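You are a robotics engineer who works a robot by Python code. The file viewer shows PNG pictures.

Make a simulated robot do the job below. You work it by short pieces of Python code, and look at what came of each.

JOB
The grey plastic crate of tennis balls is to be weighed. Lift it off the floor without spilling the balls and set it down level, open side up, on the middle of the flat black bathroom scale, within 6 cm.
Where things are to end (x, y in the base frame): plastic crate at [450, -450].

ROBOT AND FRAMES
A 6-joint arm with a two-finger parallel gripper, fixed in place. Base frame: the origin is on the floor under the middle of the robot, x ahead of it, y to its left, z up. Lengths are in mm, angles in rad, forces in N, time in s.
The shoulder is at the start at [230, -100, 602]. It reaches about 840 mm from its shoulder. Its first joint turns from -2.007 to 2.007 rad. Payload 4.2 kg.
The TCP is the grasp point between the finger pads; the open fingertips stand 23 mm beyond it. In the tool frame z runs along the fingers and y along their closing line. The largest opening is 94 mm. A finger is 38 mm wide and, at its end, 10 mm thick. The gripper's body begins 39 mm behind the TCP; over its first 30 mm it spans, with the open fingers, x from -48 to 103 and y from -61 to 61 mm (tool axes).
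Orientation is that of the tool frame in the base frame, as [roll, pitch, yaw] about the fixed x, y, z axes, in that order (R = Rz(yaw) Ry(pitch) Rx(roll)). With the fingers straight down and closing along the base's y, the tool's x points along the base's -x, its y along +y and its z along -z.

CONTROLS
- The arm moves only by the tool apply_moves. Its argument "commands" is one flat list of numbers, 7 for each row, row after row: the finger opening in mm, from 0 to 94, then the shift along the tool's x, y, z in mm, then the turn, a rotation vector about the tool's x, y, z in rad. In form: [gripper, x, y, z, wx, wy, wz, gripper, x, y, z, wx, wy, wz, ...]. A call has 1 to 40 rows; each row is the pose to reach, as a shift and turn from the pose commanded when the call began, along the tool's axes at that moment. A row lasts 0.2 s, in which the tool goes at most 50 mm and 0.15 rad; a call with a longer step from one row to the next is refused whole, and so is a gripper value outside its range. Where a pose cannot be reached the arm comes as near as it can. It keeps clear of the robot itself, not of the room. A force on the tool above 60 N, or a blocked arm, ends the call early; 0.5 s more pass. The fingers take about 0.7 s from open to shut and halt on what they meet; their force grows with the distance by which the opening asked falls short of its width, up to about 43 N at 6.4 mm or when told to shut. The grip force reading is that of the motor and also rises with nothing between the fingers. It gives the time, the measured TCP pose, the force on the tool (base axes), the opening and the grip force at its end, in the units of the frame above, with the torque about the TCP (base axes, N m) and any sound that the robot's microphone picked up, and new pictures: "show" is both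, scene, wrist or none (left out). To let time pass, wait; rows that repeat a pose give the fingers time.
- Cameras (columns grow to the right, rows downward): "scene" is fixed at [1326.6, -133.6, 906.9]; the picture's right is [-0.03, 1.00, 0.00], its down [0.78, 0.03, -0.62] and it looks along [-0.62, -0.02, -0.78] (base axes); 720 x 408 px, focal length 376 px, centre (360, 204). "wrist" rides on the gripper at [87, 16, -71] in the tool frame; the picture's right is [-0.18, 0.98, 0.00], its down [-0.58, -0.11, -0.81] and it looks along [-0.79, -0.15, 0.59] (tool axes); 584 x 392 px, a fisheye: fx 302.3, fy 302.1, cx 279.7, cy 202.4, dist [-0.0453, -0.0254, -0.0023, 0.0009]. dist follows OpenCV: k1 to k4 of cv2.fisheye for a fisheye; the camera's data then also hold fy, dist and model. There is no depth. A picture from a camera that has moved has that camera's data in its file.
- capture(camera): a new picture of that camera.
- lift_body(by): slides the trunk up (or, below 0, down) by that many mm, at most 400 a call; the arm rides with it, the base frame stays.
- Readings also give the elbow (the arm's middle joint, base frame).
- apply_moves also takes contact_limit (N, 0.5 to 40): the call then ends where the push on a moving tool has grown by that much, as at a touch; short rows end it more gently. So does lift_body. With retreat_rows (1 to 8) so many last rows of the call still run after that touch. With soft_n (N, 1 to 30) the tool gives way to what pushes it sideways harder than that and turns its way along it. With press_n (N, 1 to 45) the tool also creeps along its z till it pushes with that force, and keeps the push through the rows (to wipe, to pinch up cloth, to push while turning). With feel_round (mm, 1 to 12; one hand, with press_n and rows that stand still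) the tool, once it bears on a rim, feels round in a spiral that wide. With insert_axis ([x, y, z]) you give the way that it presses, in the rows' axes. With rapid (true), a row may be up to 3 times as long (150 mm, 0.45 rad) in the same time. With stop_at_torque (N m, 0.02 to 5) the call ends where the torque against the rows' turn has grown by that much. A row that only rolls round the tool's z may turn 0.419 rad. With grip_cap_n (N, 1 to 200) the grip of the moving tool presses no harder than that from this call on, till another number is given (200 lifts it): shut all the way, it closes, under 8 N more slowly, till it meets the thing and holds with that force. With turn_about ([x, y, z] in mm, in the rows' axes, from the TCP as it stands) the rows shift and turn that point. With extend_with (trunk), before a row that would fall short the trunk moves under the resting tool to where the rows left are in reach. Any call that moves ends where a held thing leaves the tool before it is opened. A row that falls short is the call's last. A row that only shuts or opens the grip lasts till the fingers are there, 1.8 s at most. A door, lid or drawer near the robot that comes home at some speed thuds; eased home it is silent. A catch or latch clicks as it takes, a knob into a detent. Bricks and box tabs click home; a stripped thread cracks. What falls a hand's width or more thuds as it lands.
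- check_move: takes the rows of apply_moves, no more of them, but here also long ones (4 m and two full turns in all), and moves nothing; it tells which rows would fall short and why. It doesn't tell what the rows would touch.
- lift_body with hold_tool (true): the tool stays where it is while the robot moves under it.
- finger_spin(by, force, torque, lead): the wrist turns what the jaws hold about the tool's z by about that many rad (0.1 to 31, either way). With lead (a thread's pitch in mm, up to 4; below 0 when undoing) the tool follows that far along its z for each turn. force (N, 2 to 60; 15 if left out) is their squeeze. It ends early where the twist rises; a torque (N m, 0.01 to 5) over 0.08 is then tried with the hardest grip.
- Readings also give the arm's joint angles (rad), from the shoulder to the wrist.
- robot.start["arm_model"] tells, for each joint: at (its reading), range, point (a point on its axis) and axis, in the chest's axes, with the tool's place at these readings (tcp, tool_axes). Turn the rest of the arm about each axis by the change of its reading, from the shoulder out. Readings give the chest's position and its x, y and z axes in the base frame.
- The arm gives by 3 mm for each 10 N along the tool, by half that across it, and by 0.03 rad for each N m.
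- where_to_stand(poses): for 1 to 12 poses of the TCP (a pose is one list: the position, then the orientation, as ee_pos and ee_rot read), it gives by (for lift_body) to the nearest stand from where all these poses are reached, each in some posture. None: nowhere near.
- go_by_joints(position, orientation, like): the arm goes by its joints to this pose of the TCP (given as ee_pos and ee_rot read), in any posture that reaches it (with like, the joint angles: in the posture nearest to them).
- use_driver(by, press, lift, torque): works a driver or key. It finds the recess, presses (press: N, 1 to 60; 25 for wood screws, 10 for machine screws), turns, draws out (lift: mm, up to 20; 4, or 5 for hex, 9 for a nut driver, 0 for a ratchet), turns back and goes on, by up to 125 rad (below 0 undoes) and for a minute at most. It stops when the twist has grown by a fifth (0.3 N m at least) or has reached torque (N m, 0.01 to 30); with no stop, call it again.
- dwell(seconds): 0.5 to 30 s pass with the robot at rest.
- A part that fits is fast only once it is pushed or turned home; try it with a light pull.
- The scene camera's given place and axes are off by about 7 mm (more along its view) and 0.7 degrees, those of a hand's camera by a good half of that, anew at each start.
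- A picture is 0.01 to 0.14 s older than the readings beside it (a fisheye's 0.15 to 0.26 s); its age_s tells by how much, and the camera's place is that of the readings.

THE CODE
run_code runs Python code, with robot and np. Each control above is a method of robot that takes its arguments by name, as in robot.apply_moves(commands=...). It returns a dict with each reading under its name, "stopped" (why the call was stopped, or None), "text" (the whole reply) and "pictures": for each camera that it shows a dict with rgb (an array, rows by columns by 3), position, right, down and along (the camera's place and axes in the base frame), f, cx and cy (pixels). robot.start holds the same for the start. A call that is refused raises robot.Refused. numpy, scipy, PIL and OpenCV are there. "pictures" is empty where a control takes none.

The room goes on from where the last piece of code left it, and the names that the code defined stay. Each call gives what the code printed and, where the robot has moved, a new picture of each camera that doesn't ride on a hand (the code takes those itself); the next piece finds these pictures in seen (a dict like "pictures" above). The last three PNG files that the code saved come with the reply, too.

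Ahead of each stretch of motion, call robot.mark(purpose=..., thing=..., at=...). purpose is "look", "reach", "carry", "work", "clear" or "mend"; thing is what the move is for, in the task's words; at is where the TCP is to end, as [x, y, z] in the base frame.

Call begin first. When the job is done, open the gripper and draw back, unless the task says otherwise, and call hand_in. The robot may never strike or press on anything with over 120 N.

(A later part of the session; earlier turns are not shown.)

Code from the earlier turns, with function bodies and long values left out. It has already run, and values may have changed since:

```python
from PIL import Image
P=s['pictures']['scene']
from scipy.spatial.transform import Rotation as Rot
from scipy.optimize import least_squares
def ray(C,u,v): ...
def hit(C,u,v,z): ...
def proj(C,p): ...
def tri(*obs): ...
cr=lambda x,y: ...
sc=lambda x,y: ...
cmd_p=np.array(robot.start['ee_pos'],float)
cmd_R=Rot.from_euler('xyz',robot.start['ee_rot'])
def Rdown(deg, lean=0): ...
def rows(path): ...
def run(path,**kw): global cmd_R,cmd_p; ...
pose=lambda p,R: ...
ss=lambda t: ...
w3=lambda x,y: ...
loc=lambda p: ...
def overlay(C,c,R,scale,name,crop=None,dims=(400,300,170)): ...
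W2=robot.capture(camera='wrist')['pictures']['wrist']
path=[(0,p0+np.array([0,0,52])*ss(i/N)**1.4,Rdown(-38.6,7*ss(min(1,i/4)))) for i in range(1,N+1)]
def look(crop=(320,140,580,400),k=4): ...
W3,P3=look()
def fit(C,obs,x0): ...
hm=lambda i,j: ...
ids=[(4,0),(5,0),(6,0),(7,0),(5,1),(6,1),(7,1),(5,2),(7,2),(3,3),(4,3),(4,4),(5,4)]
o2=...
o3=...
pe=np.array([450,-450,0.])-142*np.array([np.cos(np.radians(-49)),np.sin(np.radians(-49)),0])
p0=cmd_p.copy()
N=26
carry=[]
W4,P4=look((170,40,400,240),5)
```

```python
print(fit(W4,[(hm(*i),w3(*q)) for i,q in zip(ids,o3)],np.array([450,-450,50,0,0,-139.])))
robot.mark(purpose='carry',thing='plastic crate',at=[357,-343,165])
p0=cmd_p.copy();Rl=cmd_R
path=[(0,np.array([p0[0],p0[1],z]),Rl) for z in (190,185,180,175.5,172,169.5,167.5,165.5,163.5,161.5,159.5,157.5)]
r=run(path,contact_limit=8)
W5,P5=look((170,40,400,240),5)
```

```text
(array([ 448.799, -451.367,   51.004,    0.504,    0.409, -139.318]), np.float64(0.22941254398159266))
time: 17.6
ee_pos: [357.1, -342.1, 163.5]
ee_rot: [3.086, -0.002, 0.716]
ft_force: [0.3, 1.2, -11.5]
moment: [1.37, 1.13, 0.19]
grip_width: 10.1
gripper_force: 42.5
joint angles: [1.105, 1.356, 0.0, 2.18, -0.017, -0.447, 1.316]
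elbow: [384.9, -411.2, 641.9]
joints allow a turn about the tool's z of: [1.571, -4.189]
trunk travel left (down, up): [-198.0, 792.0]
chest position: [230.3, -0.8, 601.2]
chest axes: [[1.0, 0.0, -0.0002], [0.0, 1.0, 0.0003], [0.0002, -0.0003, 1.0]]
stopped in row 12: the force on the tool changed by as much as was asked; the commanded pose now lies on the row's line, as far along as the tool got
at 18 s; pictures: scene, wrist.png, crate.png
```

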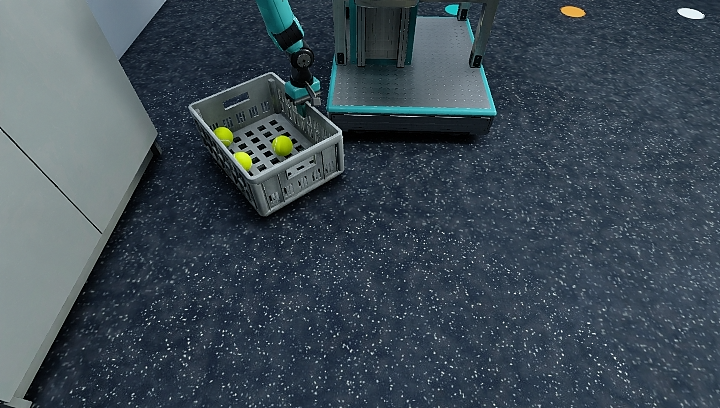

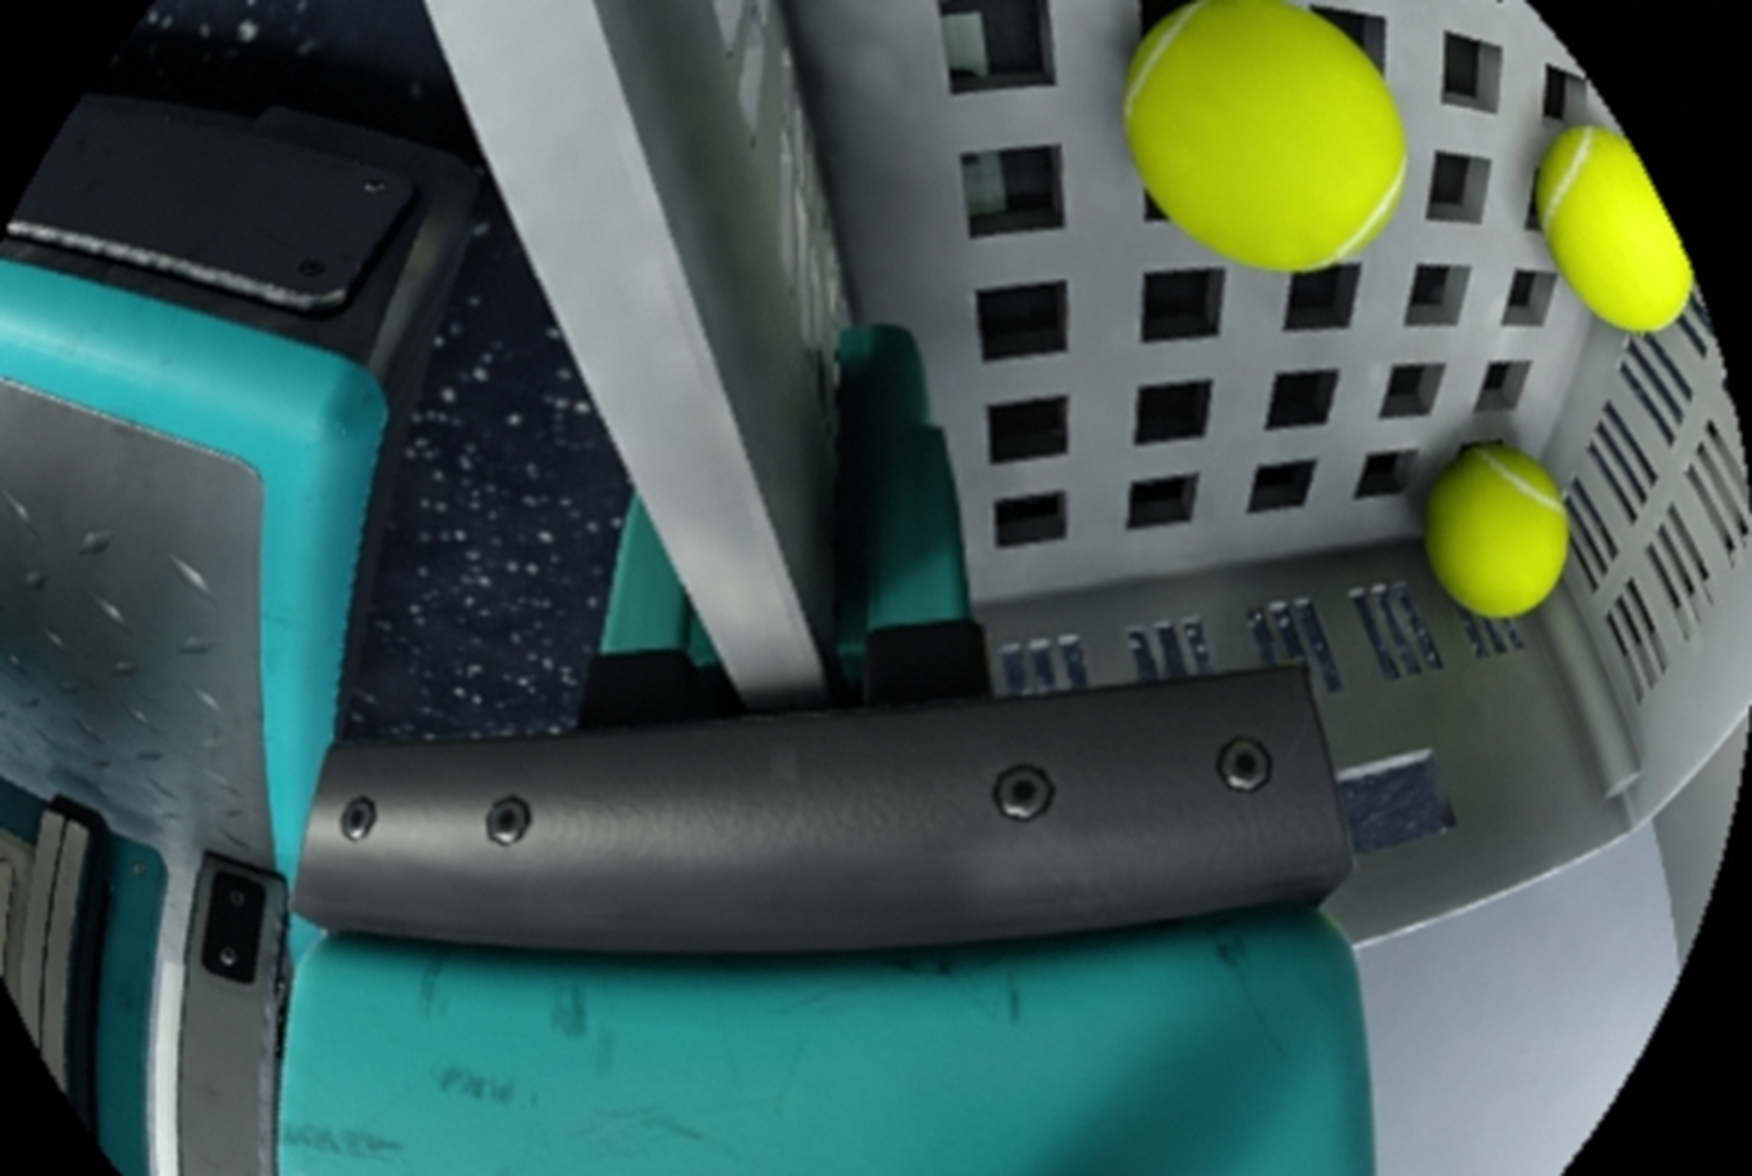

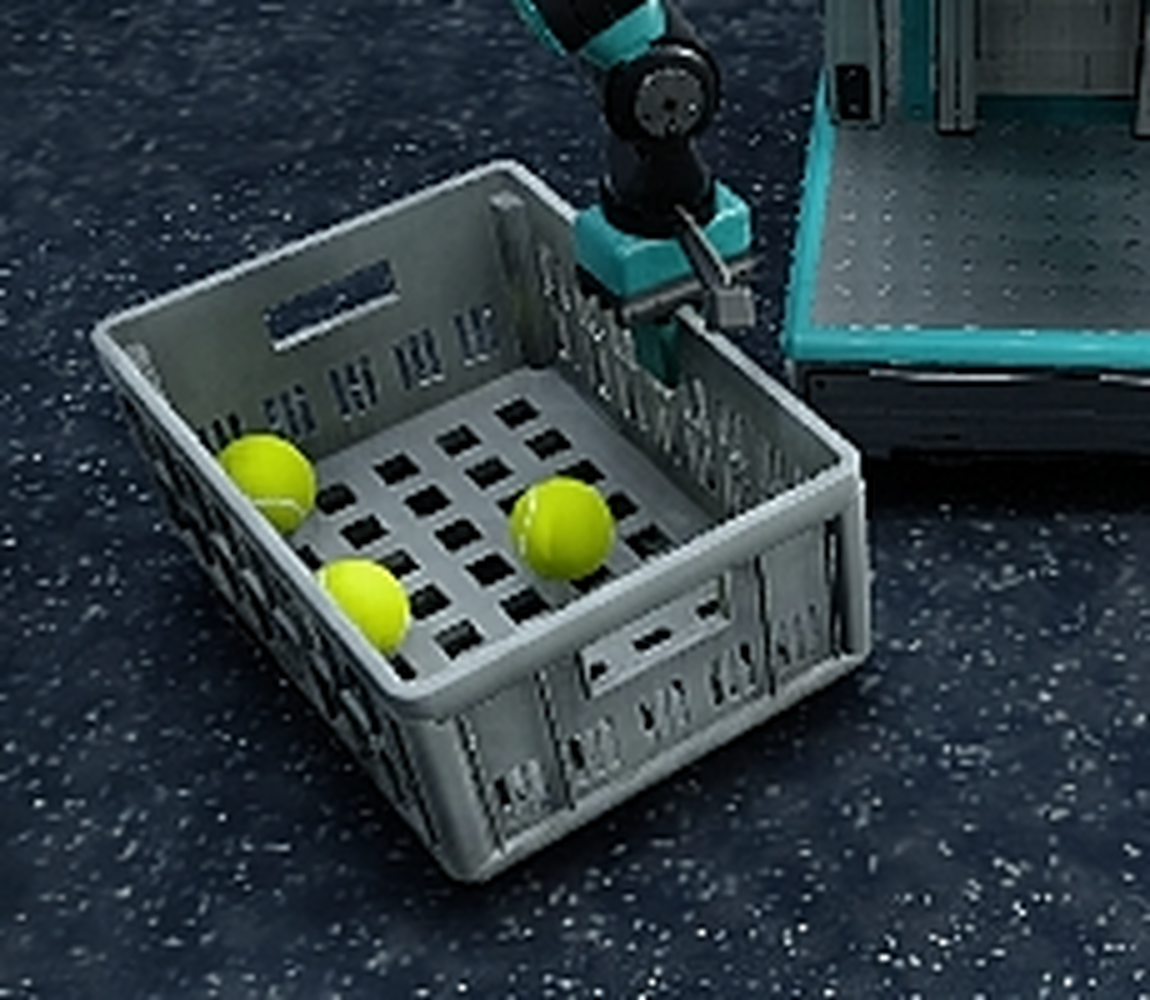

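```python
cmd_p=np.array([cmd_p[0],cmd_p[1],164.5])
r=run([(0,cmd_p+np.array([0,0,-1.2]),Rl),(0,cmd_p+np.array([0,0,-2.2]),Rl)])
if r['ft_force'][2]>-8.5:
    robot.mark(purpose='clear',thing='plastic crate',at=[357,-343,310])
    p0=cmd_p.copy();N=7
    path=[(38,p0,Rl)]+[(38,p0+np.array([0,0,310-p0[2]])*ss(i/N),Rdown(-139,3*(1-ss(i/N)))) for i in range(1,N+1)]
    c=robot.check_move(commands=rows(path))['text'];print(c)
    if 'every row' in c: r=run(path)
W6,P6=look((170,20,400,240),5)
```

```text
time: 18.2
ee_pos: [357.5, -342.6, 163.3]
ee_rot: [3.088, -0.001, 0.715]
ft_force: [-1.8, -1.6, -2.4]
moment: [1.42, 1.18, 0.01]
grip_width: 10.1
gripper_force: 43.2
joint angles: [1.103, 1.358, 0.0, 2.176, -0.016, -0.443, 1.319]
elbow: [386.0, -410.4, 643.7]
joints allow a turn about the tool's z of: [1.571, -4.189]
trunk travel left (down, up): [-198.0, 792.0]
chest position: [230.3, -0.7, 601.4]
chest axes: [[1.0, 0.0, -0.0001], [0.0, 1.0, 0.0002], [0.0001, -0.0002, 1.0]]
every row is in reach
time: 21.6
ee_pos: [357.8, -340.7, 309.0]
ee_rot: [3.14, -0.002, 0.718]
ft_force: [0.3, 0.0, -0.7]
moment: [-0.01, 0.0, 0.03]
grip_width: 38.1
gripper_force: 0.1
joint angles: [1.089, 0.878, 0.0, 2.445, -0.003, -0.183, 1.332]
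elbow: [365.8, -358.6, 798.3]
joints allow a turn about the tool's z of: [1.571, -4.189]
trunk travel left (down, up): [-198.0, 792.0]
chest position: [230.2, -0.7, 601.3]
chest axes: [[1.0, 0.0, 0.0], [0.0, 1.0, 0.0001], [0.0, -0.0001, 1.0]]
at 22 s; pictures: scene, wrist.png, crate.png
```

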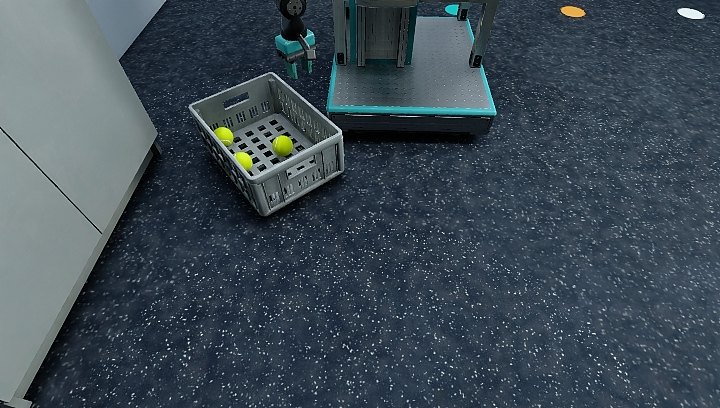

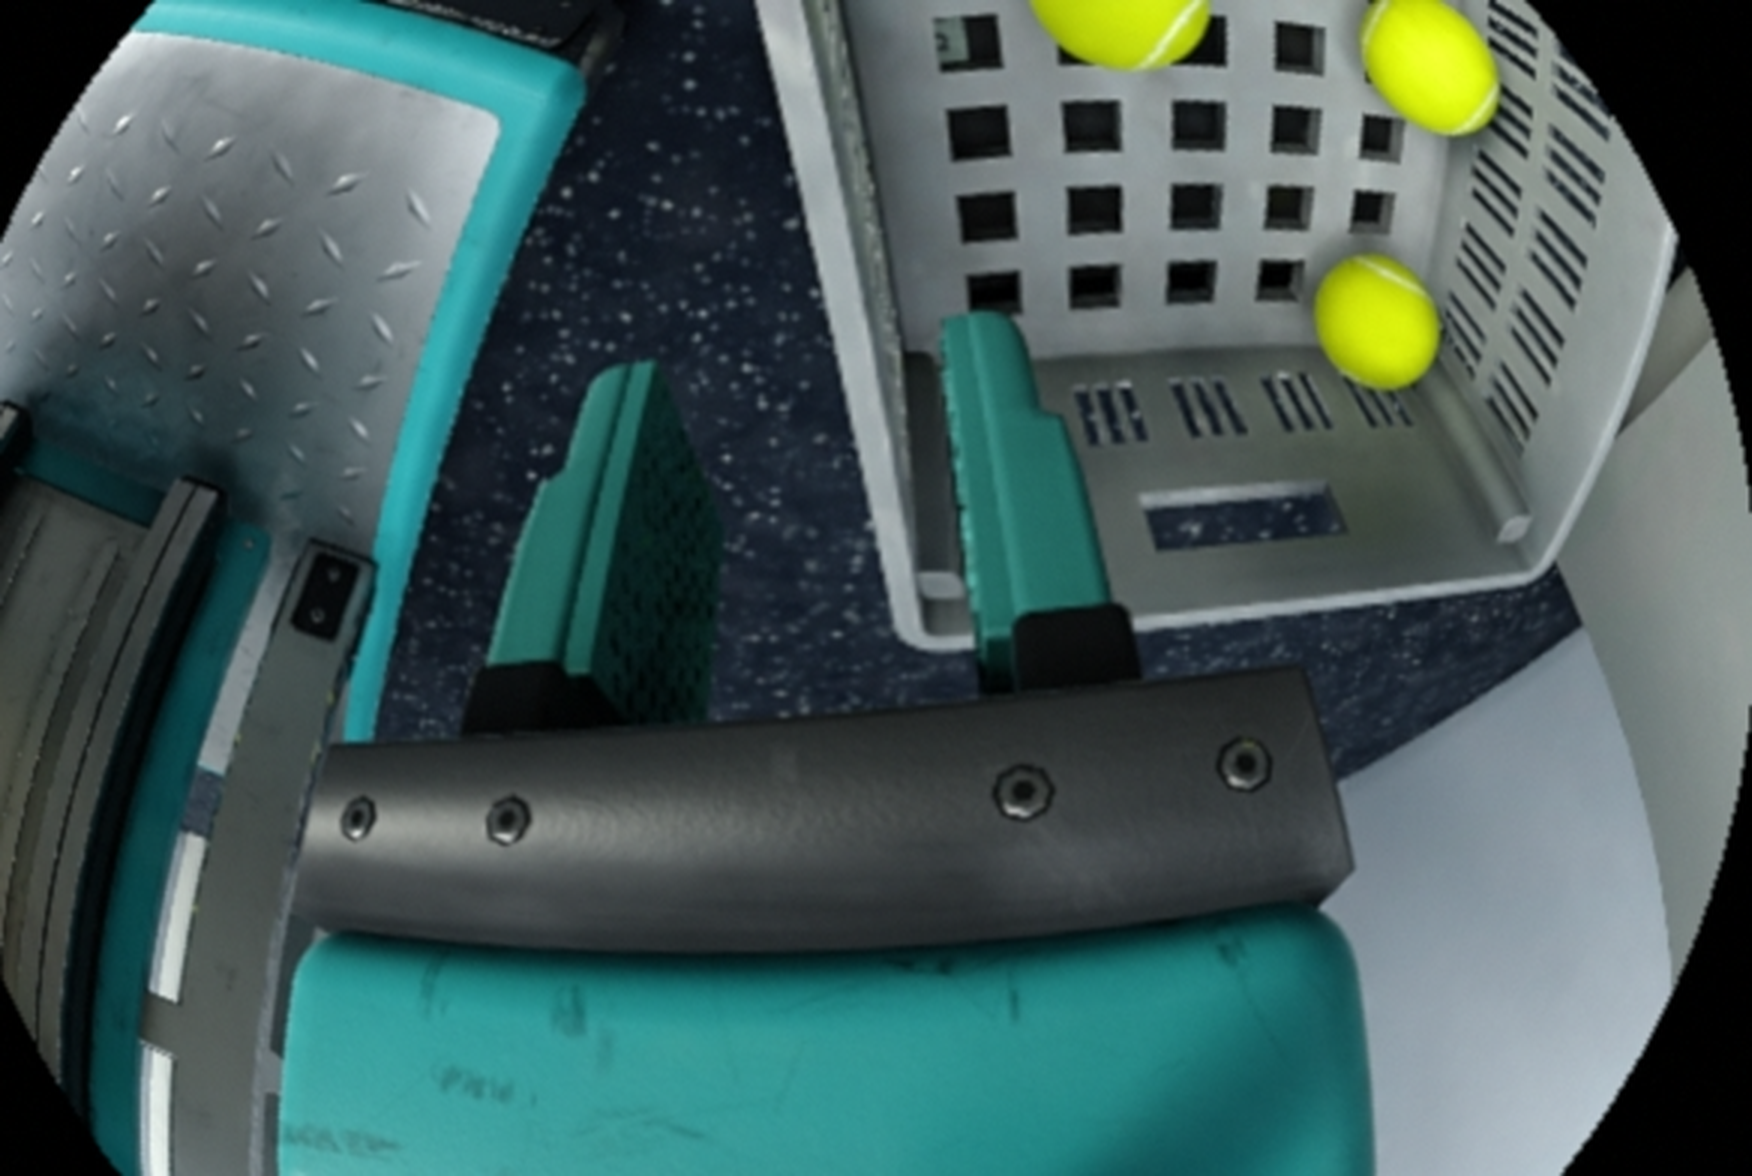

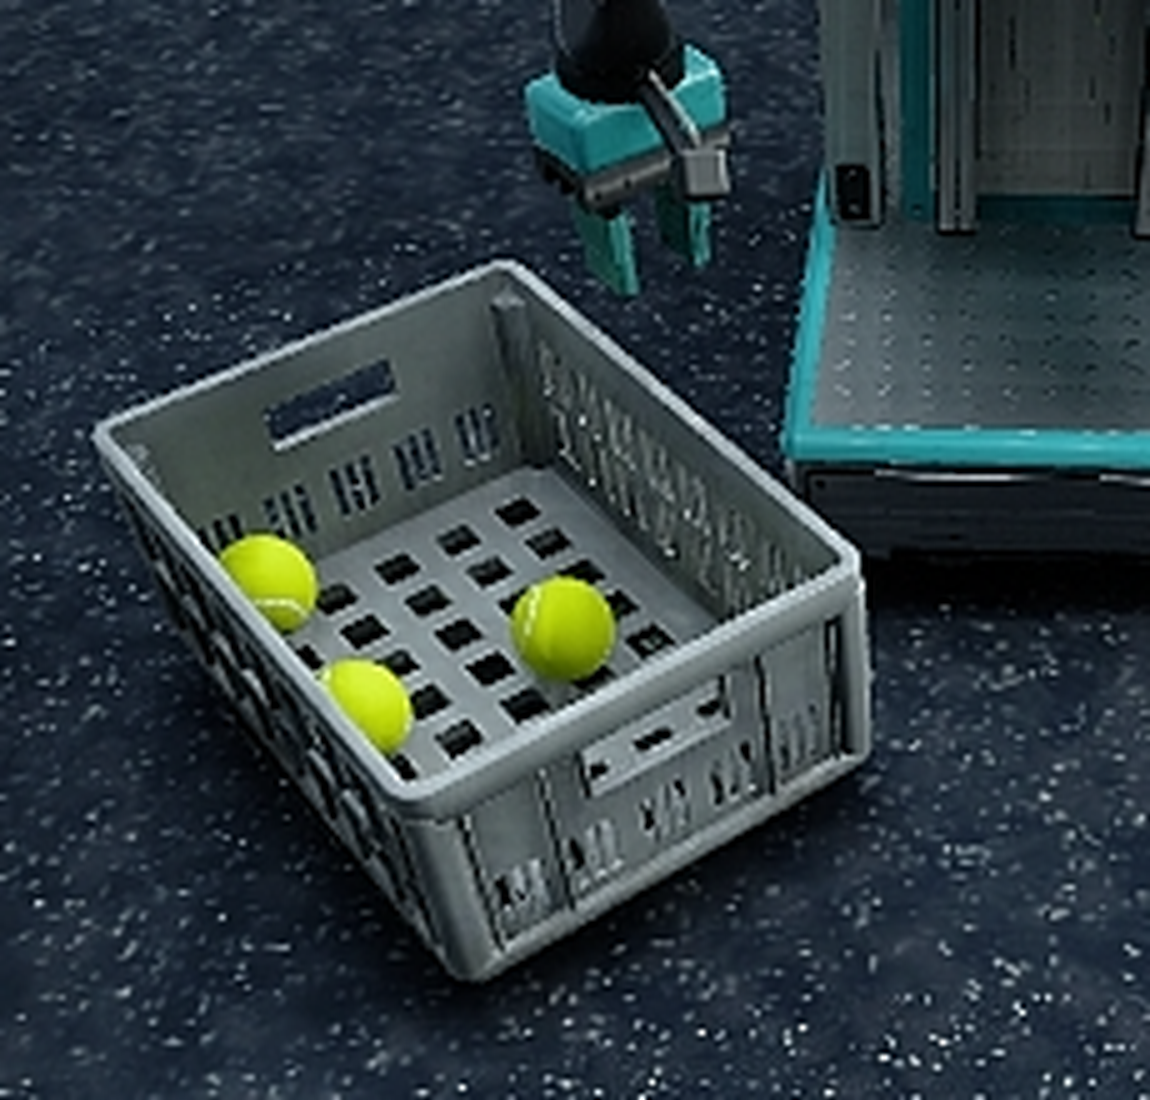

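```python
ob={(4,0):(967,42),(5,0):(979,132),(6,0):(988,216),(5,1):(1092,126),(6,1):(1094,209),(7,1):(1094,286),(5,2):(1198,125),(6,2):(1196,206),(7,2):(1191,282),(4,3):(1301,47),(5,3):(1295,129),(6,3):(1289,207),(7,3):(1280,280),(5,4):(1380,137),(6,4):(1371,211)}
print(fit(W6,[(hm(*i),w3(*q)) for i,q in ob.items()],np.array([450,-450,25,0,0,-139.])))
q=[hit(P6,170+x/5,20+y/5,194) for x,y in[(510,254),(868,555),(408,812),(86,430)]]
print(np.mean(q,0),[round(np.linalg.norm(q[i]-q[(i+1)%4])) for i in range(4)])
print('display at start',hit(P,*sc(658,333),25),'display now, seen through a hole',hit(W6,*w3(950,40),24))
```

```text
(array([ 445.445, -451.095,   21.183,    0.025,    0.435, -139.609]), np.float64(0.1955735147846867))
[ 443.086 -449.788  194.   ] [397, 302, 403, 301]
display at start [ 373.749 -371.435   25.   ] display now, seen through a hole [ 362.271 -387.505   24.   ]
at 22 s; pictures: none, as the robot has not moved
```

Request:
hand_in()

```text
Handed in.
```

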